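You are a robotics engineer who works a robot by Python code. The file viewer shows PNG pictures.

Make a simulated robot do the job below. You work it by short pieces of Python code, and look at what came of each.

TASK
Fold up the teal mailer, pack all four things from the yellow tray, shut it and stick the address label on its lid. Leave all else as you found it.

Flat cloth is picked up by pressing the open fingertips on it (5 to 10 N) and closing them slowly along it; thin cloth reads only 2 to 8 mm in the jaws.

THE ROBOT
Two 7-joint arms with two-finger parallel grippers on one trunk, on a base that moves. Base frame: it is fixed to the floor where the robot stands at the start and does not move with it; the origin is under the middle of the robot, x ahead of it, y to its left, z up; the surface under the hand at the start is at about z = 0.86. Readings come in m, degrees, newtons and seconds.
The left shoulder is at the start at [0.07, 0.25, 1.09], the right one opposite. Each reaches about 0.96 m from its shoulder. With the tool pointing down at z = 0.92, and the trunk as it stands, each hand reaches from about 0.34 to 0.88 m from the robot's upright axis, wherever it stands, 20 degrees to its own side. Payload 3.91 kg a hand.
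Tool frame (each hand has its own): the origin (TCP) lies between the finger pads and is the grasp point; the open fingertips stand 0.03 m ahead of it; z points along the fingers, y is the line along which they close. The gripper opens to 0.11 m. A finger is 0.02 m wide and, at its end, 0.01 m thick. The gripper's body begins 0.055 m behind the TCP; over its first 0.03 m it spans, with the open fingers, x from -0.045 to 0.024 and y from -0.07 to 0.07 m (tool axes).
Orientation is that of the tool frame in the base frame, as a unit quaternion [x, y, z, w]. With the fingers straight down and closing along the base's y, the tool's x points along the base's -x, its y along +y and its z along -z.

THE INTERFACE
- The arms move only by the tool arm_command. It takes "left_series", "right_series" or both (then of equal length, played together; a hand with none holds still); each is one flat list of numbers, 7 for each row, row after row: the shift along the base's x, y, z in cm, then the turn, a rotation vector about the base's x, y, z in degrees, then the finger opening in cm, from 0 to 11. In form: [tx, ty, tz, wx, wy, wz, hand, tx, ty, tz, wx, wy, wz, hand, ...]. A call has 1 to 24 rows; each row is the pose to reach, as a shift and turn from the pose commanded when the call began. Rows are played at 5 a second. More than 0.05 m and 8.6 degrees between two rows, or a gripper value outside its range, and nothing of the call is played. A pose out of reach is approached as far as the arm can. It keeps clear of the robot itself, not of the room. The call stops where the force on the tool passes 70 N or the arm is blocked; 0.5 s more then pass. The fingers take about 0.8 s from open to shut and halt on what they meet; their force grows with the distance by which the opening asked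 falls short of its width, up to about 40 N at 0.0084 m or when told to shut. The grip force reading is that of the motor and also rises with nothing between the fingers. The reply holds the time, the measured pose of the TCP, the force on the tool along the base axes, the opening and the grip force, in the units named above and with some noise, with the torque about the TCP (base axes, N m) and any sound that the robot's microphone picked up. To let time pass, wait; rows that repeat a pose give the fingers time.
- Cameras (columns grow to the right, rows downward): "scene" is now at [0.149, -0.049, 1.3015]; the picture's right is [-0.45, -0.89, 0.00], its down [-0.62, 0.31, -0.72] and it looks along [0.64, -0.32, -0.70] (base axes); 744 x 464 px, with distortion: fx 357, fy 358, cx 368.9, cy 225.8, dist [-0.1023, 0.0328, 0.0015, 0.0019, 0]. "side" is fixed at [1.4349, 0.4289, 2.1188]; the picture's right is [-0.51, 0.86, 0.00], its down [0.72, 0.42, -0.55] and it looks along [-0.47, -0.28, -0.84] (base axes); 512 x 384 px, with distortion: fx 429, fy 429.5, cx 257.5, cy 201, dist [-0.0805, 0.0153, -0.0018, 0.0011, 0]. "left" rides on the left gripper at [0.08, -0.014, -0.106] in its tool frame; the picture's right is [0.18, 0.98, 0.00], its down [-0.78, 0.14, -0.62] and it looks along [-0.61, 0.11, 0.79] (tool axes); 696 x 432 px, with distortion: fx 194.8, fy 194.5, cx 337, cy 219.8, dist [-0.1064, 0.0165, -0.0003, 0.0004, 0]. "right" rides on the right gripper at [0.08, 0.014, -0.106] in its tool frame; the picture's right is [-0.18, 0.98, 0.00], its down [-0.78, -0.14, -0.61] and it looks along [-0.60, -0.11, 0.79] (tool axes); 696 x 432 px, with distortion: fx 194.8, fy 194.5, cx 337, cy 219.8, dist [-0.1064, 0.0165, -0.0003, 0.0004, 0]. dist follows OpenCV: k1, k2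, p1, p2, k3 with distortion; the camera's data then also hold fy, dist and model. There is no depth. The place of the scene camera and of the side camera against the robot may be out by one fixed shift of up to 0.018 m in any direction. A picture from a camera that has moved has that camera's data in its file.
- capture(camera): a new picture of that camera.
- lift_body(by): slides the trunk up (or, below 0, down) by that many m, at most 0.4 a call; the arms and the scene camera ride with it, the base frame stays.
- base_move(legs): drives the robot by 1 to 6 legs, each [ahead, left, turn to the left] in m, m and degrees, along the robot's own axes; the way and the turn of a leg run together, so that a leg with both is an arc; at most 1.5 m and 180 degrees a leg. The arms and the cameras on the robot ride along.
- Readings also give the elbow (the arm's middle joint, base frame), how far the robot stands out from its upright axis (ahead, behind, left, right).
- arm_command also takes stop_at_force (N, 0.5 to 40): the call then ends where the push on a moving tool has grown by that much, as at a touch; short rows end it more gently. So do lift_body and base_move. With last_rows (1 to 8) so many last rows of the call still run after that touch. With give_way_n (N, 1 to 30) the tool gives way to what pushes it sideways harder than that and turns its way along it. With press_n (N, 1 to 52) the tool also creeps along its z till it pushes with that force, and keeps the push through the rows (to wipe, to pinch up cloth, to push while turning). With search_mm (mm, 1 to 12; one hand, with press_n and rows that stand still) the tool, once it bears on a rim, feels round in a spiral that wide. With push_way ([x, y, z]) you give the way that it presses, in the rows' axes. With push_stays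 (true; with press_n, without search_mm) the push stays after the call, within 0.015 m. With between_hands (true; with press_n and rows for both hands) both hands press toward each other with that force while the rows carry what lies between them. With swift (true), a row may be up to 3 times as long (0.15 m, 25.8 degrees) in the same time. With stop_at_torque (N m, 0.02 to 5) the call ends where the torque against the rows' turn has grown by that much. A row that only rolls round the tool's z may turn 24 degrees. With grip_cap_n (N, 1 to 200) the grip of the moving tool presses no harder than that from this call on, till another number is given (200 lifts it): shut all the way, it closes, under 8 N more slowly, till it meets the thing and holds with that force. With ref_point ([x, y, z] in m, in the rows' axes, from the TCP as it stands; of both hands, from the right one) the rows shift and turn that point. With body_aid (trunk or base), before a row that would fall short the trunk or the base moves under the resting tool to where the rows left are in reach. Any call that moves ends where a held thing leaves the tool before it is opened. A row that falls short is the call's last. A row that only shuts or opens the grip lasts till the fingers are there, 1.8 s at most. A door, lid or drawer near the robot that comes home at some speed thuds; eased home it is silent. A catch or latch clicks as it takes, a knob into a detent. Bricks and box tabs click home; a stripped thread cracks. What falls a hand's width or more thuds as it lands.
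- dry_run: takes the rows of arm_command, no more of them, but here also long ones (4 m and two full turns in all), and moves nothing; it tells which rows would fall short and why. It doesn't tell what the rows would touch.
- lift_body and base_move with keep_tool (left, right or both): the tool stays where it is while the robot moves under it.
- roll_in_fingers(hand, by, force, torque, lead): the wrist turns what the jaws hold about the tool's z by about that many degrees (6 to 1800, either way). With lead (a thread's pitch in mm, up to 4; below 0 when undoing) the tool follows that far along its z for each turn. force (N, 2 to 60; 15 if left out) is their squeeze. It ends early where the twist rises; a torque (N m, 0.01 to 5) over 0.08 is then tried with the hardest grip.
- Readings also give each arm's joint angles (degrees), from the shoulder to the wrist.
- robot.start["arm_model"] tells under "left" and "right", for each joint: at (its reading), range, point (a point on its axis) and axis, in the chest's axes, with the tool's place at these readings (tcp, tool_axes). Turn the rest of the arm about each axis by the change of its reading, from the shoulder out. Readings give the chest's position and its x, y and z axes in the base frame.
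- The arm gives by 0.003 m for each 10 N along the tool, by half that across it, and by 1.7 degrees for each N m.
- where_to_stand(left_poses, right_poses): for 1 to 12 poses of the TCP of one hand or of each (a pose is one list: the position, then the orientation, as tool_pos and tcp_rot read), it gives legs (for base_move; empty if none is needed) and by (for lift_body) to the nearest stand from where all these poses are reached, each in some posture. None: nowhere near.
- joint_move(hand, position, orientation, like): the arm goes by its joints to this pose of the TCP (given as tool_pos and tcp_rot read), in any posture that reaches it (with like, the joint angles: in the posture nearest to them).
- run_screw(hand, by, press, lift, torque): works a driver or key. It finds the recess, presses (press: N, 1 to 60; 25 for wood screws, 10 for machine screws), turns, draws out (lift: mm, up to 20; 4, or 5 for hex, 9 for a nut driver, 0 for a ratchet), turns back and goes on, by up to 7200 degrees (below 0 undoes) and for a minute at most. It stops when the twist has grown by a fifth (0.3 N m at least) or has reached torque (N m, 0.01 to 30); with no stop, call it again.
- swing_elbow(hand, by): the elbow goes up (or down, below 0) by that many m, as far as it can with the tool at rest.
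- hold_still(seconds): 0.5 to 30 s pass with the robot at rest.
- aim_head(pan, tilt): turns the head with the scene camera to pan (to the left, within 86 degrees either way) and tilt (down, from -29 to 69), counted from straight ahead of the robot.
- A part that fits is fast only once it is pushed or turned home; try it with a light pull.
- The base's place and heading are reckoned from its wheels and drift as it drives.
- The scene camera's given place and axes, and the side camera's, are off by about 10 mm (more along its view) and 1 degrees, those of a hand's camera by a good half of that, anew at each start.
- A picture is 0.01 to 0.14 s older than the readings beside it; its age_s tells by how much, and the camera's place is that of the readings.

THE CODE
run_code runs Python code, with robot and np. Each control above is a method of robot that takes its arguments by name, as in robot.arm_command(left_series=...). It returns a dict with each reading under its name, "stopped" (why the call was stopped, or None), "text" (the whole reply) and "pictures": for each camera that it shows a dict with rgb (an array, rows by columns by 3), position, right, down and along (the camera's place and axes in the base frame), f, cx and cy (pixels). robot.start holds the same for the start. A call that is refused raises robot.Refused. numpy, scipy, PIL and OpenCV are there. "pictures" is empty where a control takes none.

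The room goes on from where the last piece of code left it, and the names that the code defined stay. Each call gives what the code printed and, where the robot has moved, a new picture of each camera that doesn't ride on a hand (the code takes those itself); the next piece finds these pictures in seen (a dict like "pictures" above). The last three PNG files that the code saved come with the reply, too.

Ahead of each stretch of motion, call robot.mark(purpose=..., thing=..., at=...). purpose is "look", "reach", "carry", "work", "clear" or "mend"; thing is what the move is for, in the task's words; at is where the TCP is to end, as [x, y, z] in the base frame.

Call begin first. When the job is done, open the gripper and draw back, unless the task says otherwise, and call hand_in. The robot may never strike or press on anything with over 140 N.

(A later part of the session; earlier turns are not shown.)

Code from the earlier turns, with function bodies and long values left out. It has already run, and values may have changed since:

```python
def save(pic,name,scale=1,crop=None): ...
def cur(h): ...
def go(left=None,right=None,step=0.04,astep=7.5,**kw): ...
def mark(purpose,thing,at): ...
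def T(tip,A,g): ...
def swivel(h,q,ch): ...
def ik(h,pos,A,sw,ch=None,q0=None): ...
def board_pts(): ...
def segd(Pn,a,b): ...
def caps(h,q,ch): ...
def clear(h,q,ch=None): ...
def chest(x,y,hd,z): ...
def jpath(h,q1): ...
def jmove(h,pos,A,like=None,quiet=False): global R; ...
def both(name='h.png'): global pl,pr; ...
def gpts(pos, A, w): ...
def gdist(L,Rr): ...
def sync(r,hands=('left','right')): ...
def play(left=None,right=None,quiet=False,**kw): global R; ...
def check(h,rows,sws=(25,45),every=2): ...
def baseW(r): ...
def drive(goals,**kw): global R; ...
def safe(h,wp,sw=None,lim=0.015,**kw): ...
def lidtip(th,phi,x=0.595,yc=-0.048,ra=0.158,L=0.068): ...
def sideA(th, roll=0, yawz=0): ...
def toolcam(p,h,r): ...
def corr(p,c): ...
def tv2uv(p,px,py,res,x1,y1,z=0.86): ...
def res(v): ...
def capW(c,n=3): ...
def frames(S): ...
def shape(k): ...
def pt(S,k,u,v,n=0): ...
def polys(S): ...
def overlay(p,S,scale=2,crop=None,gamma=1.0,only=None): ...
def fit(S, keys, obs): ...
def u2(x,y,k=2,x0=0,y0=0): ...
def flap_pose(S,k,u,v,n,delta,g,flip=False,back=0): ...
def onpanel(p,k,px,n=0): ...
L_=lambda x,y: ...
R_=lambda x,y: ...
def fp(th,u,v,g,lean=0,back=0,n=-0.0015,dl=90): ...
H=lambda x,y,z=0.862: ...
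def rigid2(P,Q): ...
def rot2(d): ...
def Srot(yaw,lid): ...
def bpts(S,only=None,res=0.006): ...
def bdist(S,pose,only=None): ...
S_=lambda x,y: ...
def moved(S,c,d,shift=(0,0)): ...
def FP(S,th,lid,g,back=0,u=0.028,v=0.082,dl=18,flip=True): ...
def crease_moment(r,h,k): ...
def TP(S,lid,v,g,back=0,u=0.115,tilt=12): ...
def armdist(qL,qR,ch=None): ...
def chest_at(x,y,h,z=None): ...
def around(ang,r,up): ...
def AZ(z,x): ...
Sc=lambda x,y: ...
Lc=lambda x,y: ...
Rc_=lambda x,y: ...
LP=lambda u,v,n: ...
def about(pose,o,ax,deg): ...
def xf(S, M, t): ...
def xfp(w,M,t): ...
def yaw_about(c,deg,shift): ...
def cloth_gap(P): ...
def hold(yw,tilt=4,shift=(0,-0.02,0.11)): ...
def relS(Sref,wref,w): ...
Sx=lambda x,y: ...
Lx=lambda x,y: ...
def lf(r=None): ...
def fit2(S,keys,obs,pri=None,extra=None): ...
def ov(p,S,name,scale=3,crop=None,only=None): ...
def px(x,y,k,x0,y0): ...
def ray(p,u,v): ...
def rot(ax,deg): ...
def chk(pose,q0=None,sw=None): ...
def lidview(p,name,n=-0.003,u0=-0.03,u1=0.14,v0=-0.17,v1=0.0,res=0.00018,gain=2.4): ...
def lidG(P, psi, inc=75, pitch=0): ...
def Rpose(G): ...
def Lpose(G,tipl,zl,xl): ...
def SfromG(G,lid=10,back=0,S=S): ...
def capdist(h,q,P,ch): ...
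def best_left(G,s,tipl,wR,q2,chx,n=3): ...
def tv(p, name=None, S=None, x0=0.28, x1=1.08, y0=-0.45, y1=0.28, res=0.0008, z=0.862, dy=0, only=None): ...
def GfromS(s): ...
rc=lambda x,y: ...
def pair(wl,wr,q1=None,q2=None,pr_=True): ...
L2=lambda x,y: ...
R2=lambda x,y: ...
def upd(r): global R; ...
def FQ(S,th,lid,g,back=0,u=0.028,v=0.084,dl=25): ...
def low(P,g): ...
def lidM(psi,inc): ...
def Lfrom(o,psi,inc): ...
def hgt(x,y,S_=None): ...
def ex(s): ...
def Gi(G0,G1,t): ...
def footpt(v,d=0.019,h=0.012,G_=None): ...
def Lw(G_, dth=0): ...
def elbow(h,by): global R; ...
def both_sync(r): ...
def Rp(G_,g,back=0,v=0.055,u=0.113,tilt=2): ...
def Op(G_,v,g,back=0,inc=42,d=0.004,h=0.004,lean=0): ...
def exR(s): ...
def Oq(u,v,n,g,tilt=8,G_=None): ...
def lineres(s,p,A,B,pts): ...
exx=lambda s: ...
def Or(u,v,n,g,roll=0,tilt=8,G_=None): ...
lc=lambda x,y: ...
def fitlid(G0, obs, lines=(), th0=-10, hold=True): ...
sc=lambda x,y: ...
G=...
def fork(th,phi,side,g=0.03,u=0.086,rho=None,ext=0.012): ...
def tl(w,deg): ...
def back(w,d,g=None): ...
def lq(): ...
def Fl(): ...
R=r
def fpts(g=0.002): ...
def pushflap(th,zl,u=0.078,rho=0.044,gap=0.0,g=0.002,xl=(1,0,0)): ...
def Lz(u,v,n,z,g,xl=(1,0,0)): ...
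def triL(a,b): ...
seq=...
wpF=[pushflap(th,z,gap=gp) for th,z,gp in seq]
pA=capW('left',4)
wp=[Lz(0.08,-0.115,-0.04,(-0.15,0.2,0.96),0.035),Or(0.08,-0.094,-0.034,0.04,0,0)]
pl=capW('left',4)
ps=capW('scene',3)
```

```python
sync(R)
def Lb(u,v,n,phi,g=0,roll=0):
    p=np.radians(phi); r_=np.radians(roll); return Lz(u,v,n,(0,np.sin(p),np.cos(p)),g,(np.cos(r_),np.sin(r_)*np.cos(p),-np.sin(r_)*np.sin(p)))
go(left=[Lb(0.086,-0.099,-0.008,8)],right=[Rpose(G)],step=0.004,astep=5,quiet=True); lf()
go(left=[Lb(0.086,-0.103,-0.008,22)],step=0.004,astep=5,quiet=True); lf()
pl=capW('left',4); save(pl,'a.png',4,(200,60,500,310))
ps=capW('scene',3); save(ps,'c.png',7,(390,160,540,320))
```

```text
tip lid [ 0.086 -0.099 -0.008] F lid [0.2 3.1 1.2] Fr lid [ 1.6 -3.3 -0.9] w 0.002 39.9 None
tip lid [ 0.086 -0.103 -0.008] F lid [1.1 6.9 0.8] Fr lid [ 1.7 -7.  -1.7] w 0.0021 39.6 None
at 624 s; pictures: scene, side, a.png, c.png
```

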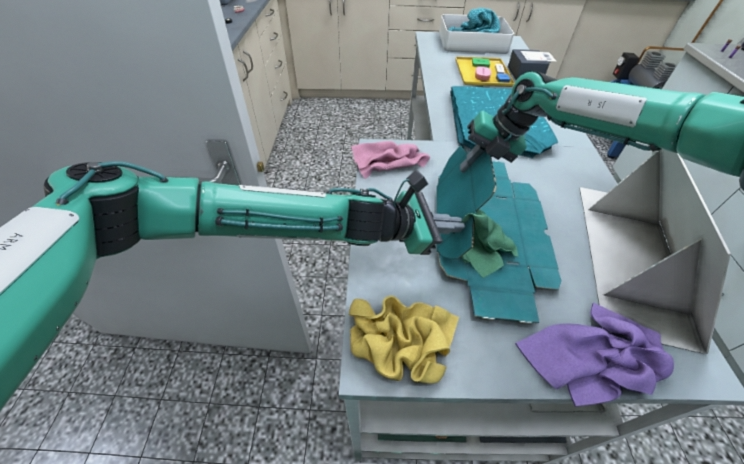

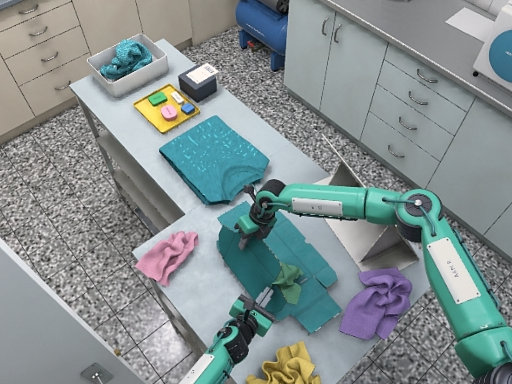

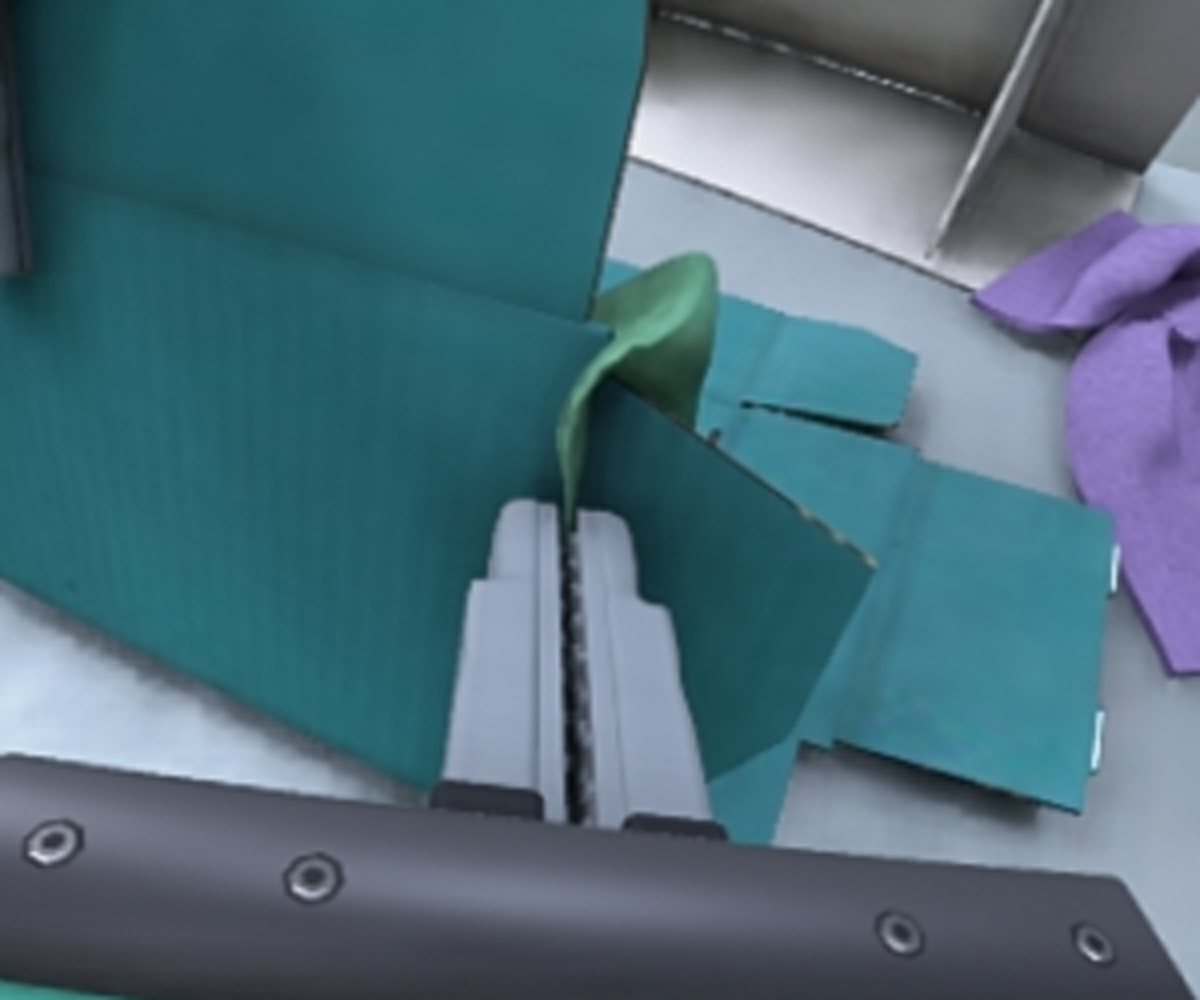

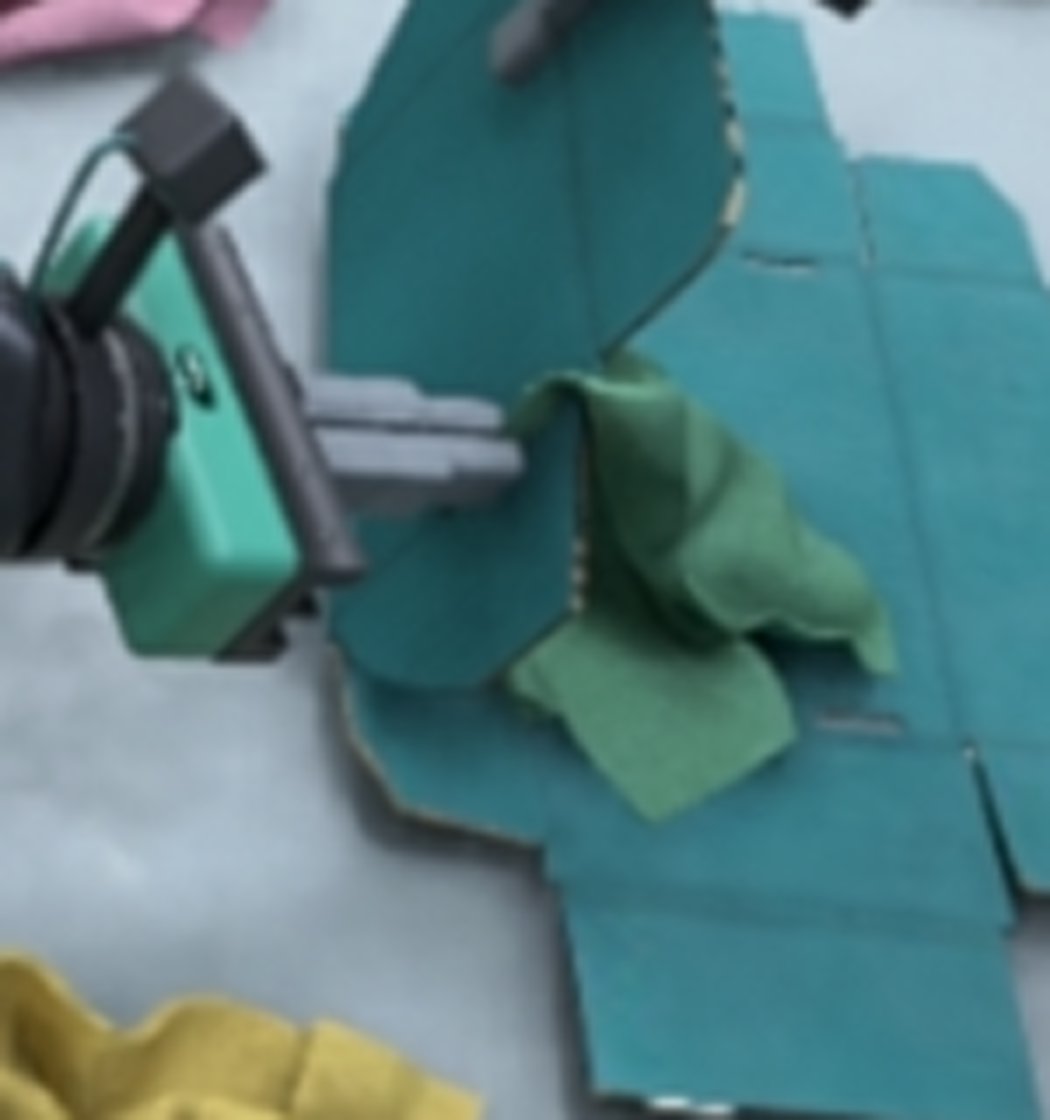

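```python
for n_ in (-0.006,-0.001,0.003):
    play(left=[Lb(0.086,-0.098,n_,22)],quiet=True); print(n_,lq().round(4),Fl().round(1),R['left_width'])
    if np.linalg.norm(Fl())>7: break
pl=capW('left',4); save(pl,'a.png',4,(200,60,500,310))
```

```text
-0.006 [ 0.0849 -0.0991 -0.0075] [ 0.2 -0.2 -0.7] 0.0021
-0.001 [ 0.0875 -0.0977 -0.0011] [-0.6 -3.  -4.8] 0.0021
0.003 [ 0.0883 -0.0979  0.0005] [ 1.  -2.8 -7. ] 0.0021
at 625 s; pictures: scene, side, a.png
```

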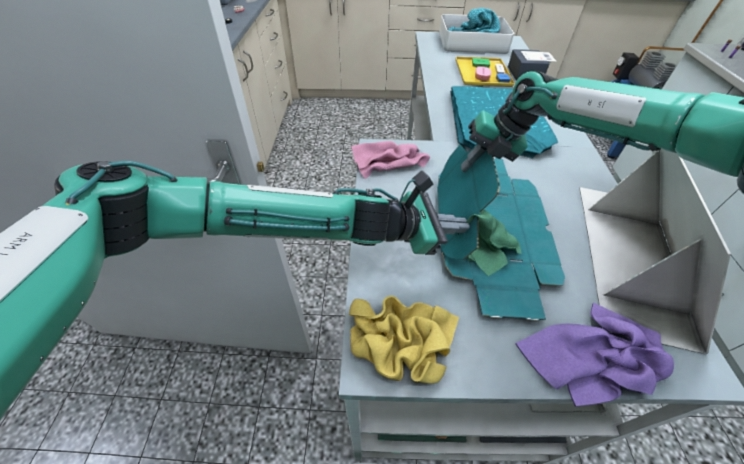

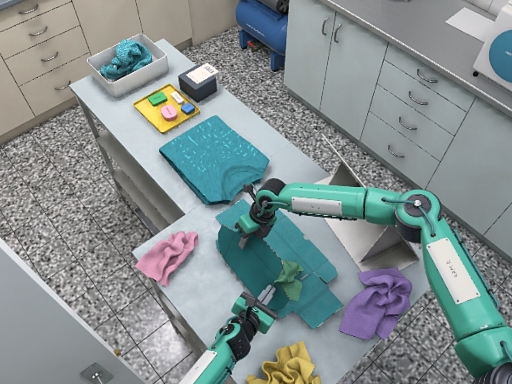

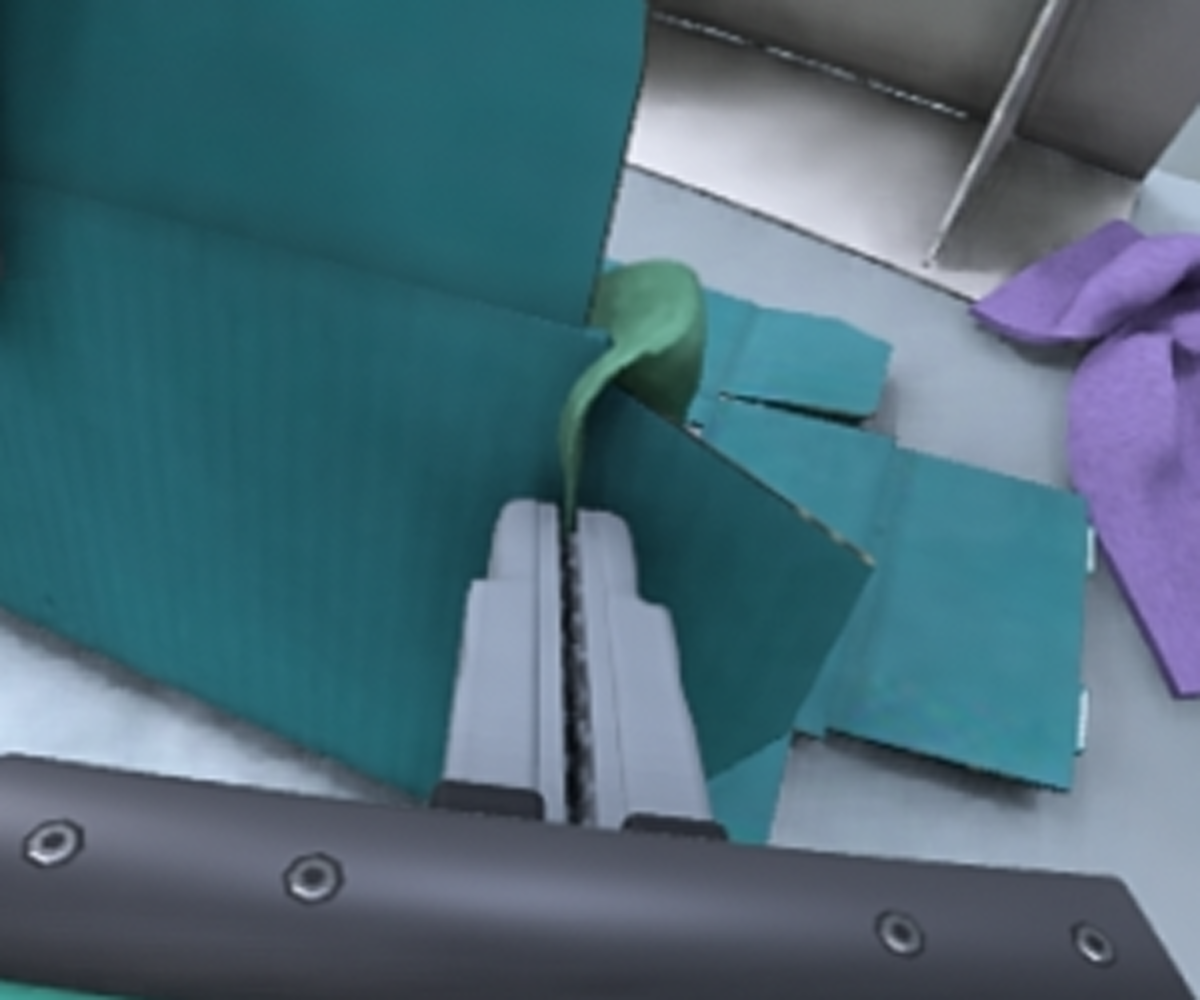

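```python
go(left=[Lb(0.086,-0.098,-0.008,22),Lb(0.086,-0.098,-0.010,22,0.012),Lb(0.084,-0.104,-0.026,20,0.016),Lb(0.08,-0.125,-0.026,17,0.006)]+wpF[:4],step=0.011,astep=7,quiet=True); lf(); print(R['left_joint angles'],lq())
go(left=wpF[4:],step=0.008,astep=6,quiet=True); lf(); print(R['left_joint angles'],lq())
pl=capW('left',3); save(pl,'b.png',4,(200,60,500,300))
wp=[Lz(0.08,-0.11,0.05,(-0.62,0.7,0.35),0.002),Lz(0.088,-0.145,0.03,(-0.5,0.6,0.6),0.01),Lz(0.10,-0.14,-0.012,(-0.3,0.42,0.85),0.025)]
go(left=wp,step=0.014,astep=7,quiet=True); lf(); print(R['left_joint angles'],lq())
pA=capW('left',4); save(pA,'a.png',5,(230,60,470,260))
ps=capW('scene',3); save(ps,'c.png',7,(390,160,540,320))
```

```text
tip lid [ 0.0777 -0.1265  0.043 ] F lid [ 0.4 -0.5 -0.8] Fr lid [ 2.1  0.3 -0. ] w 0.0024 0.3 None
[88.1, -11.4, -120.3, 85.2, 40.8, -56.4, -108.6] [ 0.0777 -0.1265  0.043 ]
tip lid [ 0.078  -0.0731  0.0426] F lid [ 0.3 -1.7 -0.3] Fr lid [ 1.9  2.  -0.3] w 0.0023 0.0 None
[79.0, -17.5, -114.2, 68.9, 36.2, -72.3, -105.6] [ 0.0781 -0.0745  0.0424]
tip lid [ 0.1008 -0.1403 -0.0139] F lid [ 1.2  0.2 -0. ] Fr lid [ 2.8 -0.4 -0.5] w 0.0252 0.1 None
[87.5, 9.7, -116.2, 96.6, 32.1, -23.8, -127.1] [ 0.1008 -0.1403 -0.0139]
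at 634 s; pictures: scene, side, b.png, a.png, c.png
```

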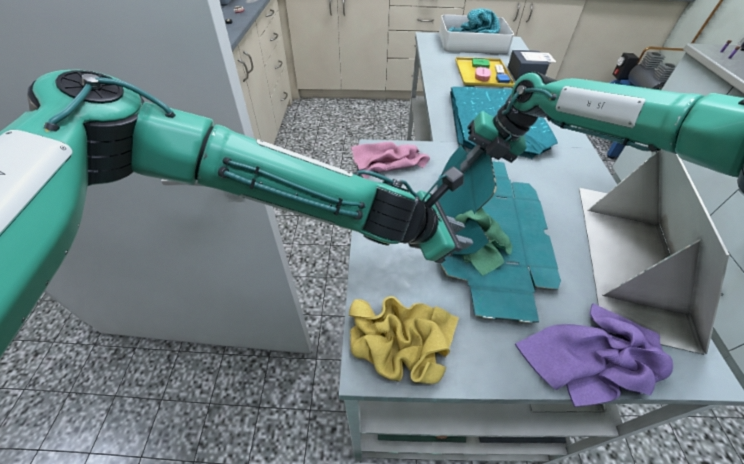

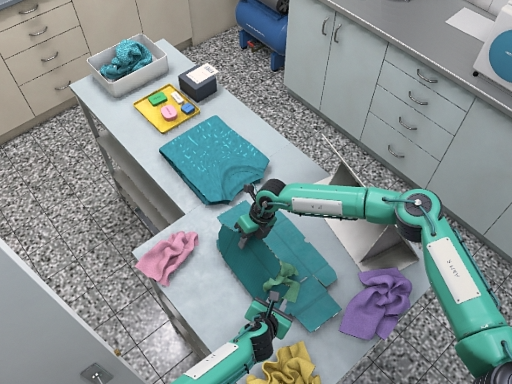

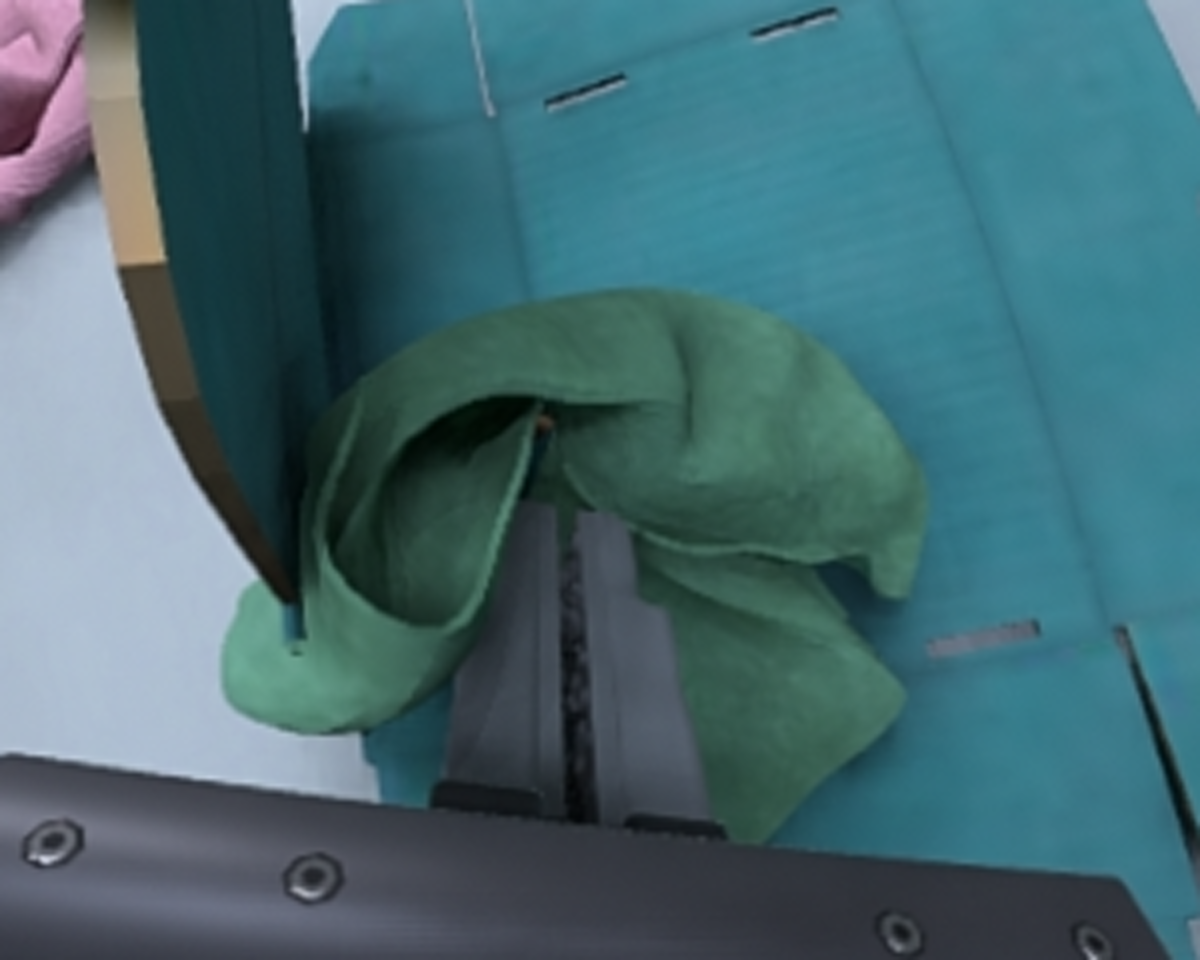

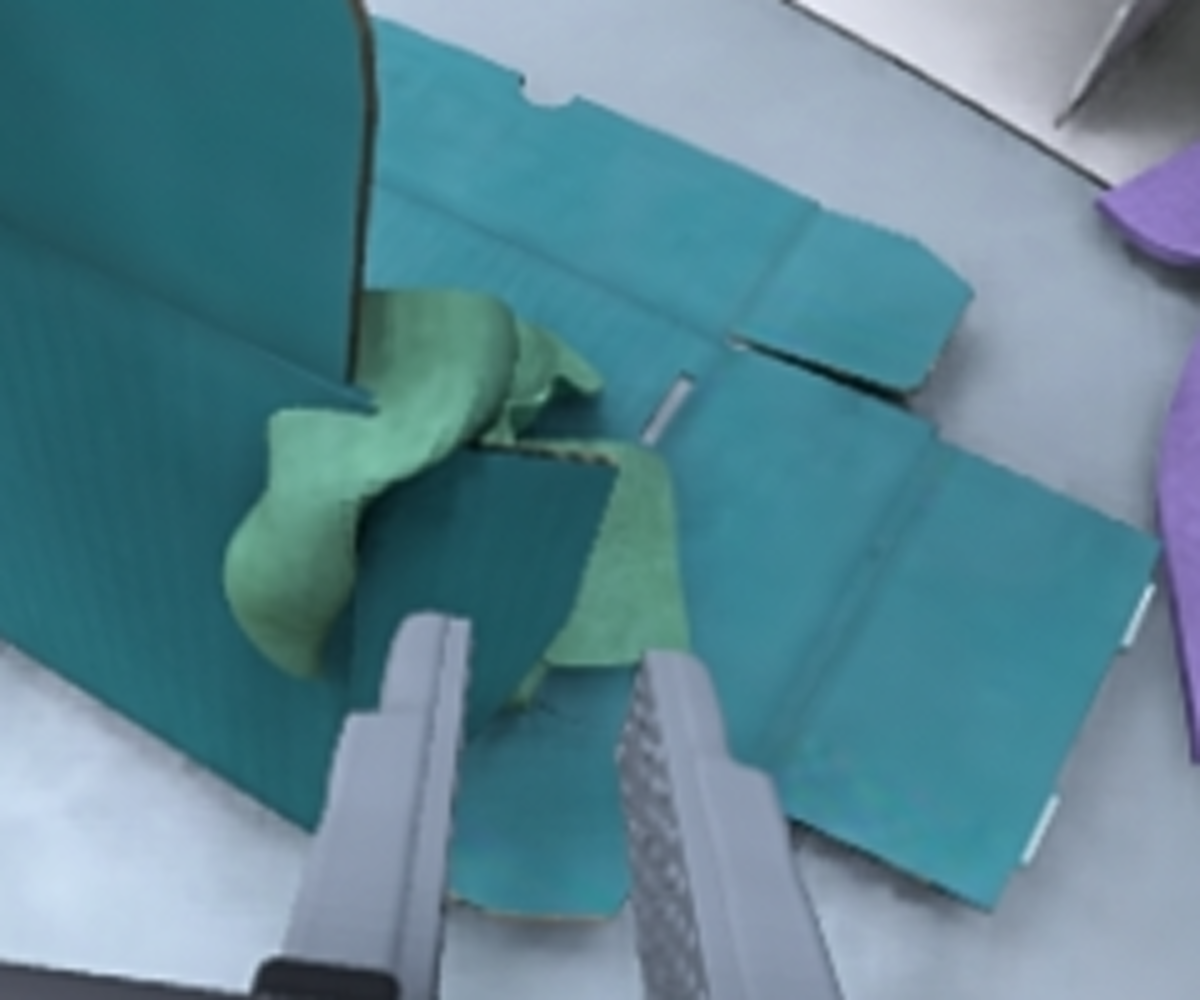

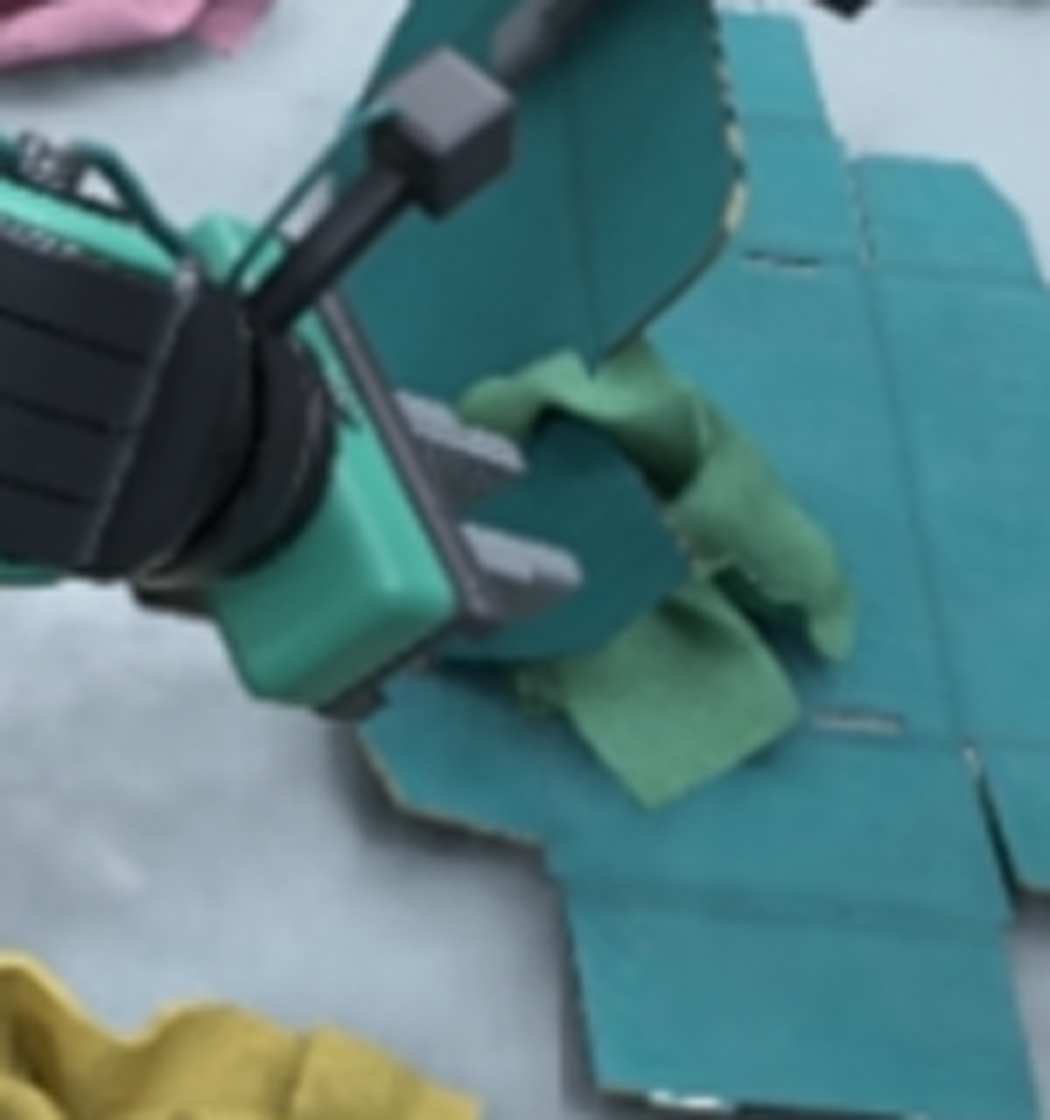

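```python
wp=[Lz(0.092,-0.115,-0.042,(-0.15,0.2,0.96),0.035),Or(0.085,-0.088,-0.038,0.04,0,0)]
go(left=wp,step=0.014,astep=6,quiet=True); lf(); print(R['left_joint angles'],lq())
pl=capW('left',4); save(pl,'a.png',6,(250,80,450,260)); lidview(pl,'b.png',gain=1.7)
```

```text
tip lid [ 0.0846 -0.0905 -0.0352] F lid [-0.2  0.3  0.5] Fr lid [ 1.6  0.7 -1.1] w 0.0393 0.1 None
[89.2, 5.2, -131.6, 68.3, 29.3, 36.7, -122.0] [ 0.0846 -0.0905 -0.0352]
at 635 s; pictures: scene, side, a.png, b.png
```

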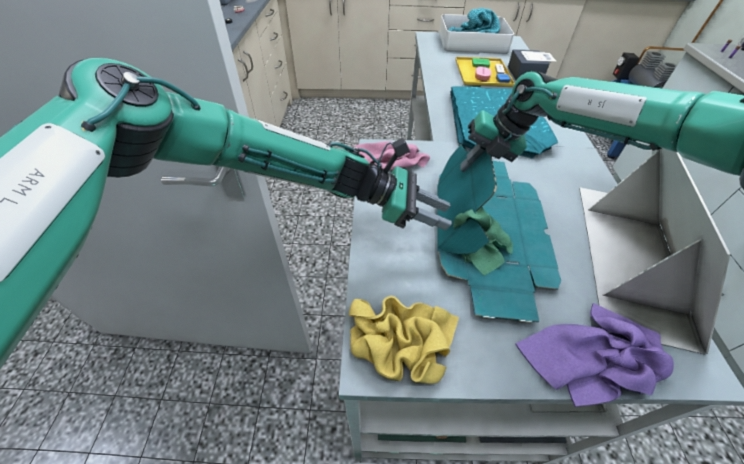

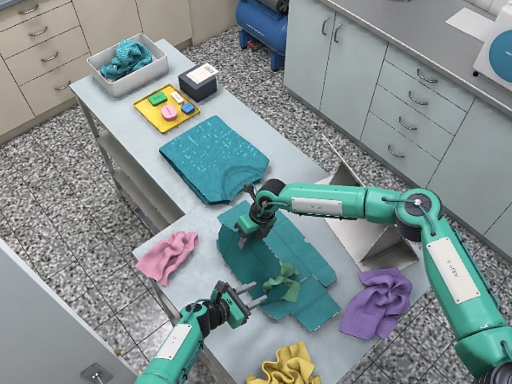

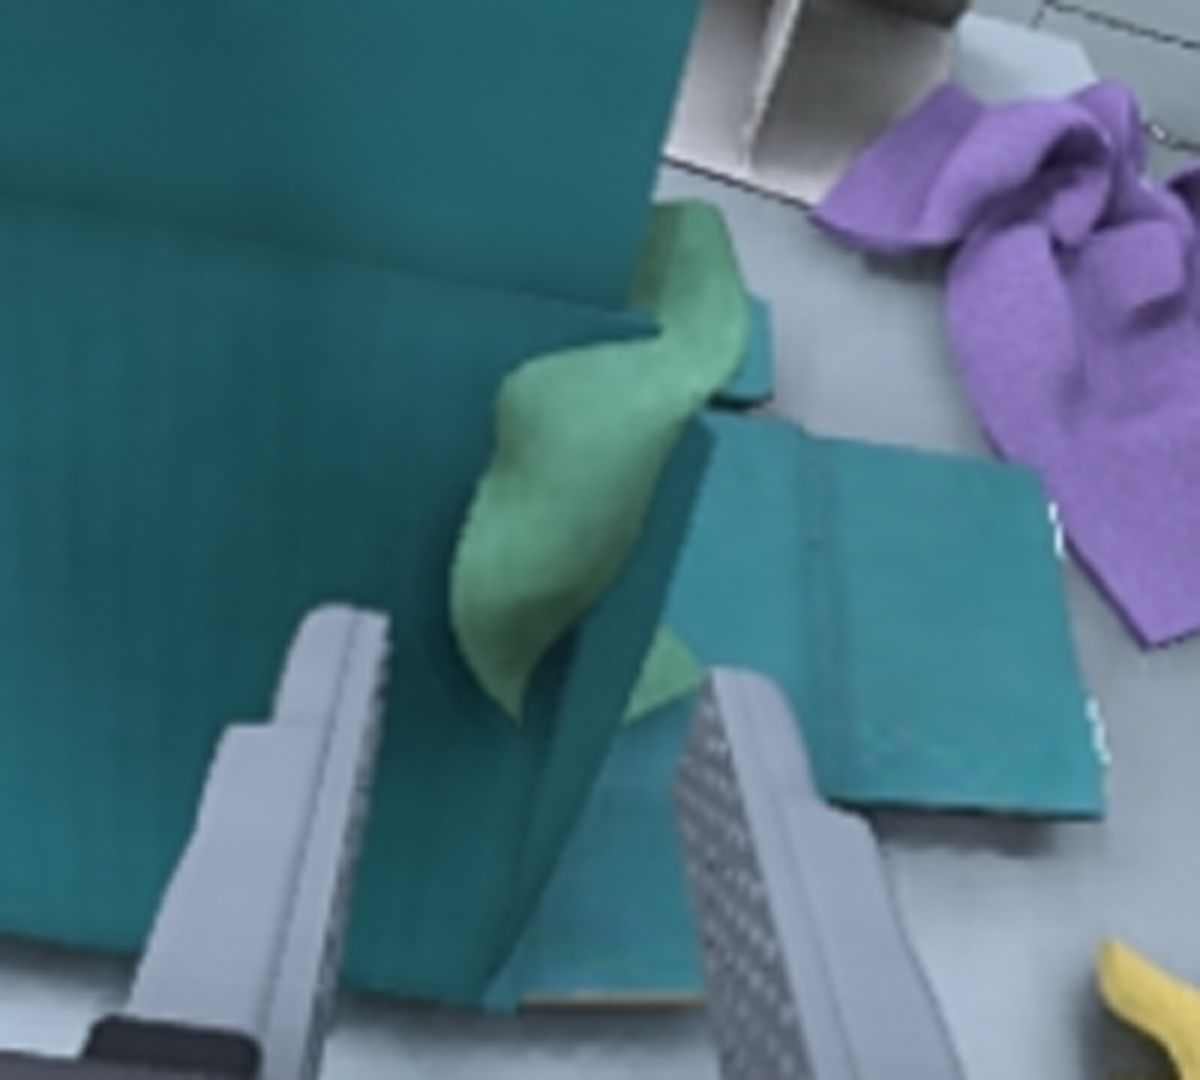

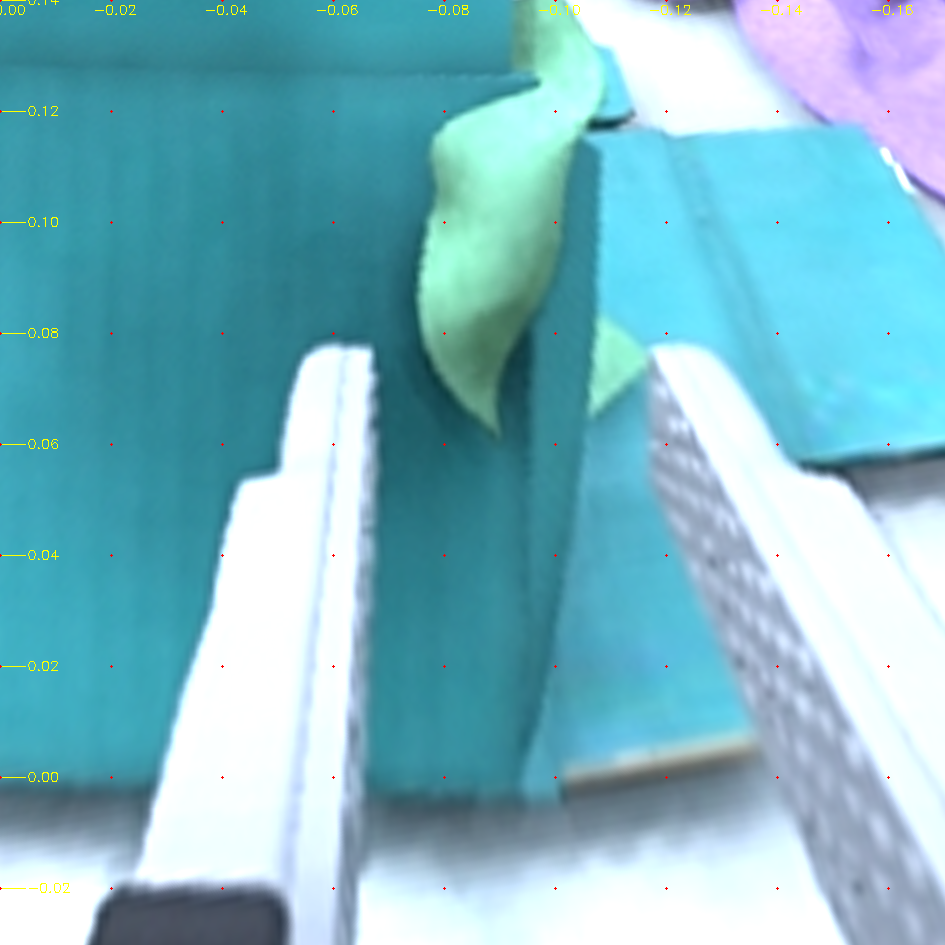

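```python
go(left=[Or(0.089,-0.0865,-0.012,0.036,0,0)],step=0.012,quiet=True)
play(left=[Or(0.089,-0.086,-0.012,g,0,0) for g in (0.026,0.018,0.012)],quiet=True); lf()
pl=capW('left',3); save(pl,'b.png',4,(200,60,500,310))
play(left=[Or(0.089,-0.086,-0.012,g,0,0) for g in (0.007,0,0,0)],quiet=True,grip_cap_n=6); lf()
pl=capW('left',3); save(pl,'a.png',4,(200,60,500,310))
ps=capW('scene',3); save(ps,'c.png',7,(390,160,540,320))
```

```text
tip lid [ 0.089 -0.086 -0.012] F lid [ 0.7 -0.1 -0.5] Fr lid [ 2.6  0.2 -0.3] w 0.0113 0.3 None
tip lid [ 0.0887 -0.0857 -0.0104] F lid [-0.1 -0.4  0.3] Fr lid [ 2.6 -0.4  0. ] w 0.002 17.7 None
at 639 s; pictures: scene, side, b.png, a.png, c.png
```

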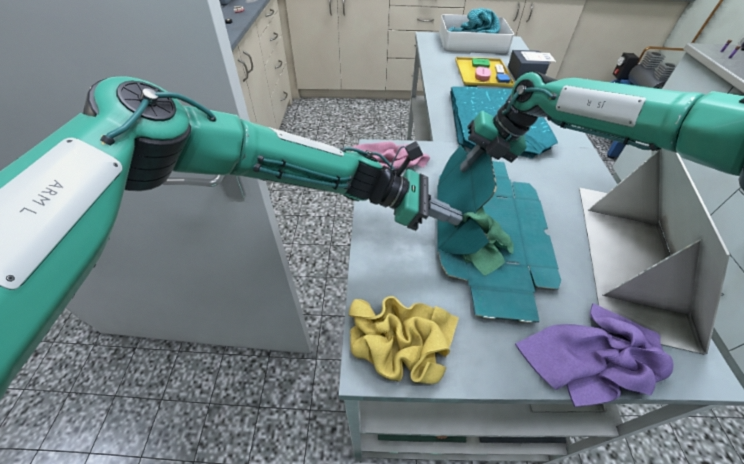

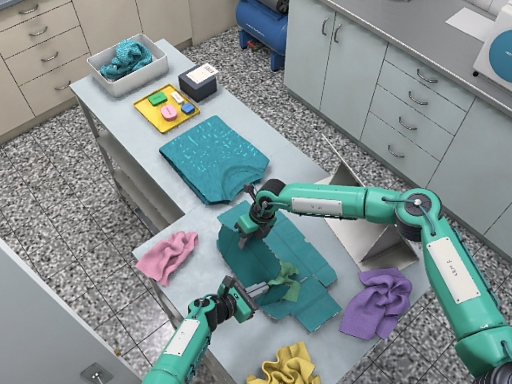

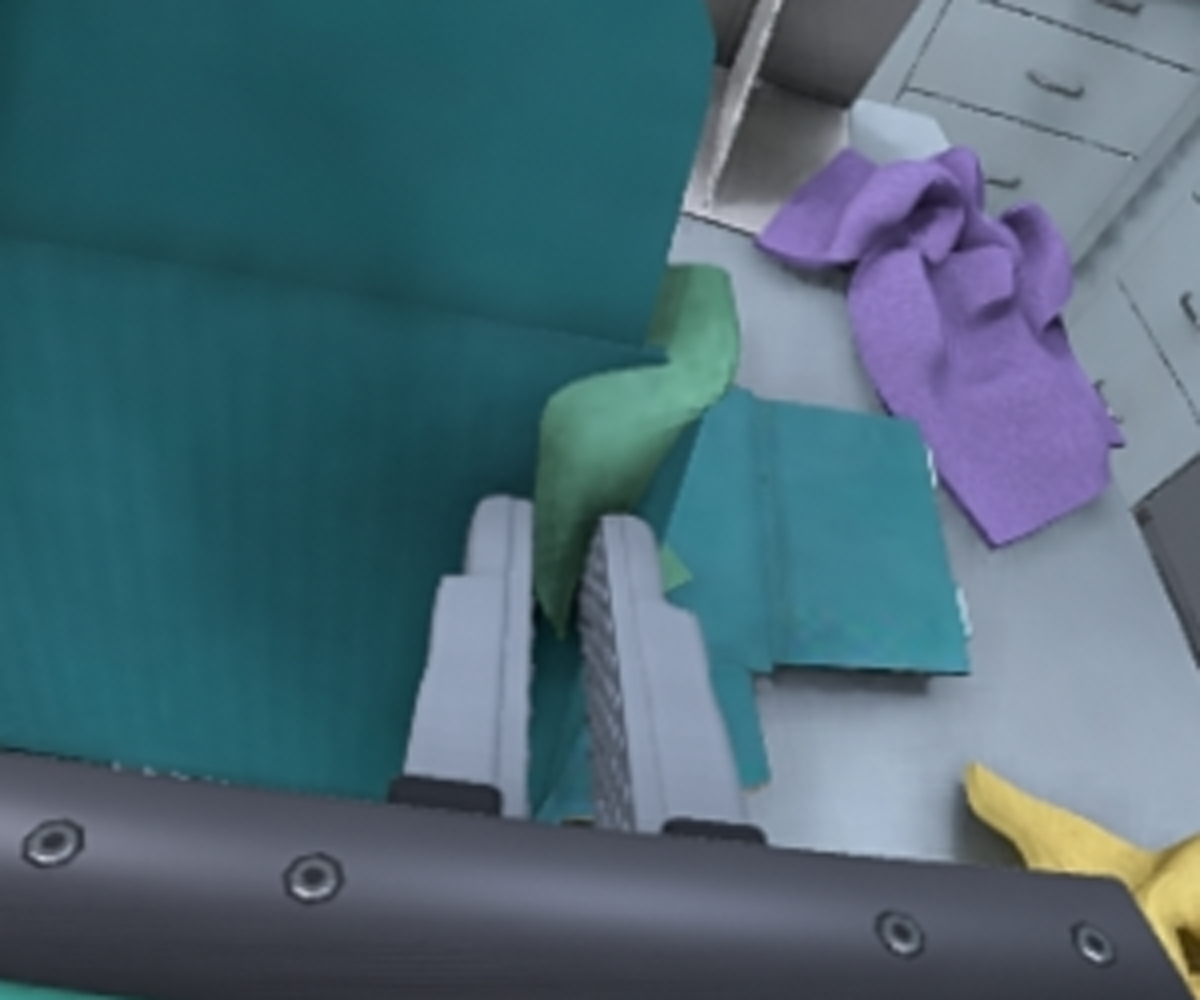

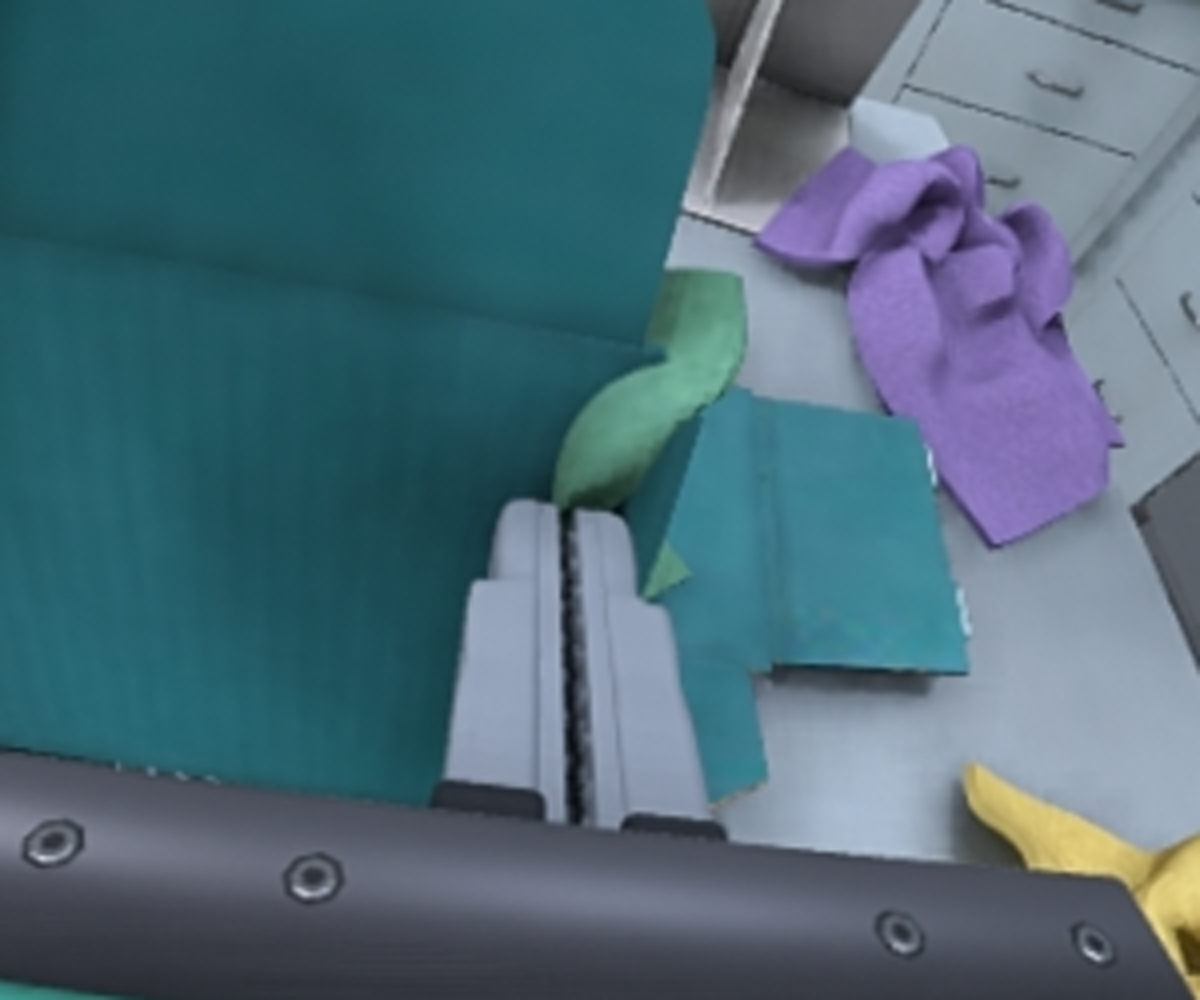

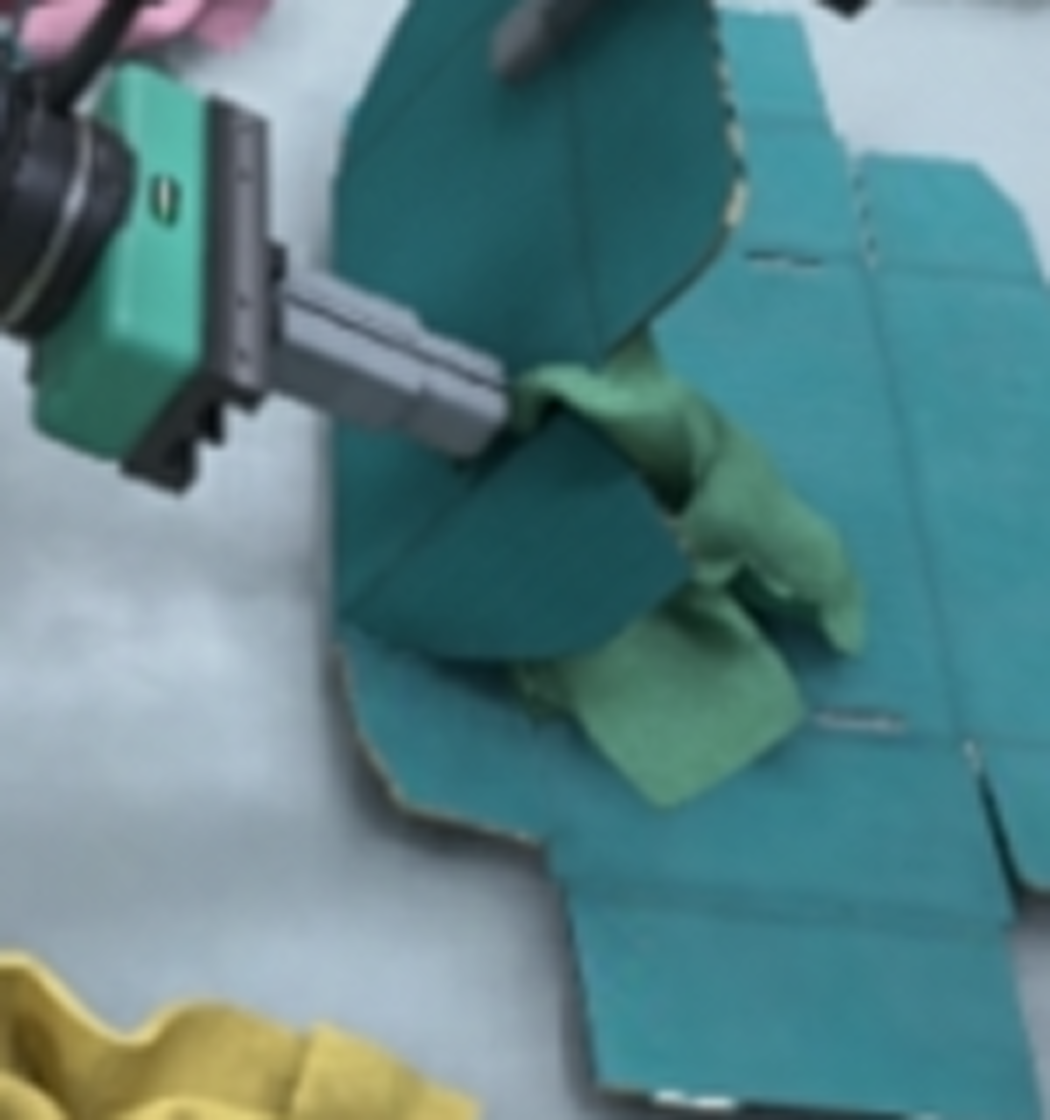

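```python
for u,v,ro in [(0.094,-0.083,-10),(0.100,-0.080,-24),(0.106,-0.079,-38),(0.111,-0.080,-52),(0.115,-0.083,-62)]:
    go(left=[Or(u,v,-0.0115,0,ro,0)],step=0.005,astep=7.5,quiet=True); F=Fl(); print((u,v),lq().round(4),F.round(1),R['left_width'],R['left_gripper_force'])
    if np.linalg.norm(F)>3.5: break
pl=capW('left',4); save(pl,'a.png',4,(200,60,500,310)); lidview(pl,'b.png',u0=0,u1=0.16,gain=1.7)
ps=capW('scene',3); save(ps,'c.png',7,(390,160,540,320))
```

```text
(0.094, -0.083) [ 0.094  -0.0828 -0.0136] [1.3 0.6 0.3] 0.002 17.4
(0.1, -0.08) [ 0.1008 -0.081  -0.0122] [-0.2 -0.5  1. ] 0.002 17.6
(0.106, -0.079) [ 0.1047 -0.0814 -0.013 ] [-0.9 -3.2  0.2] 0.002 17.2
(0.111, -0.08) [ 0.1101 -0.0815 -0.0117] [-2.4 -4.7  1.4] 0.002 17.1
at 642 s; pictures: scene, side, a.png, b.png, c.png
```

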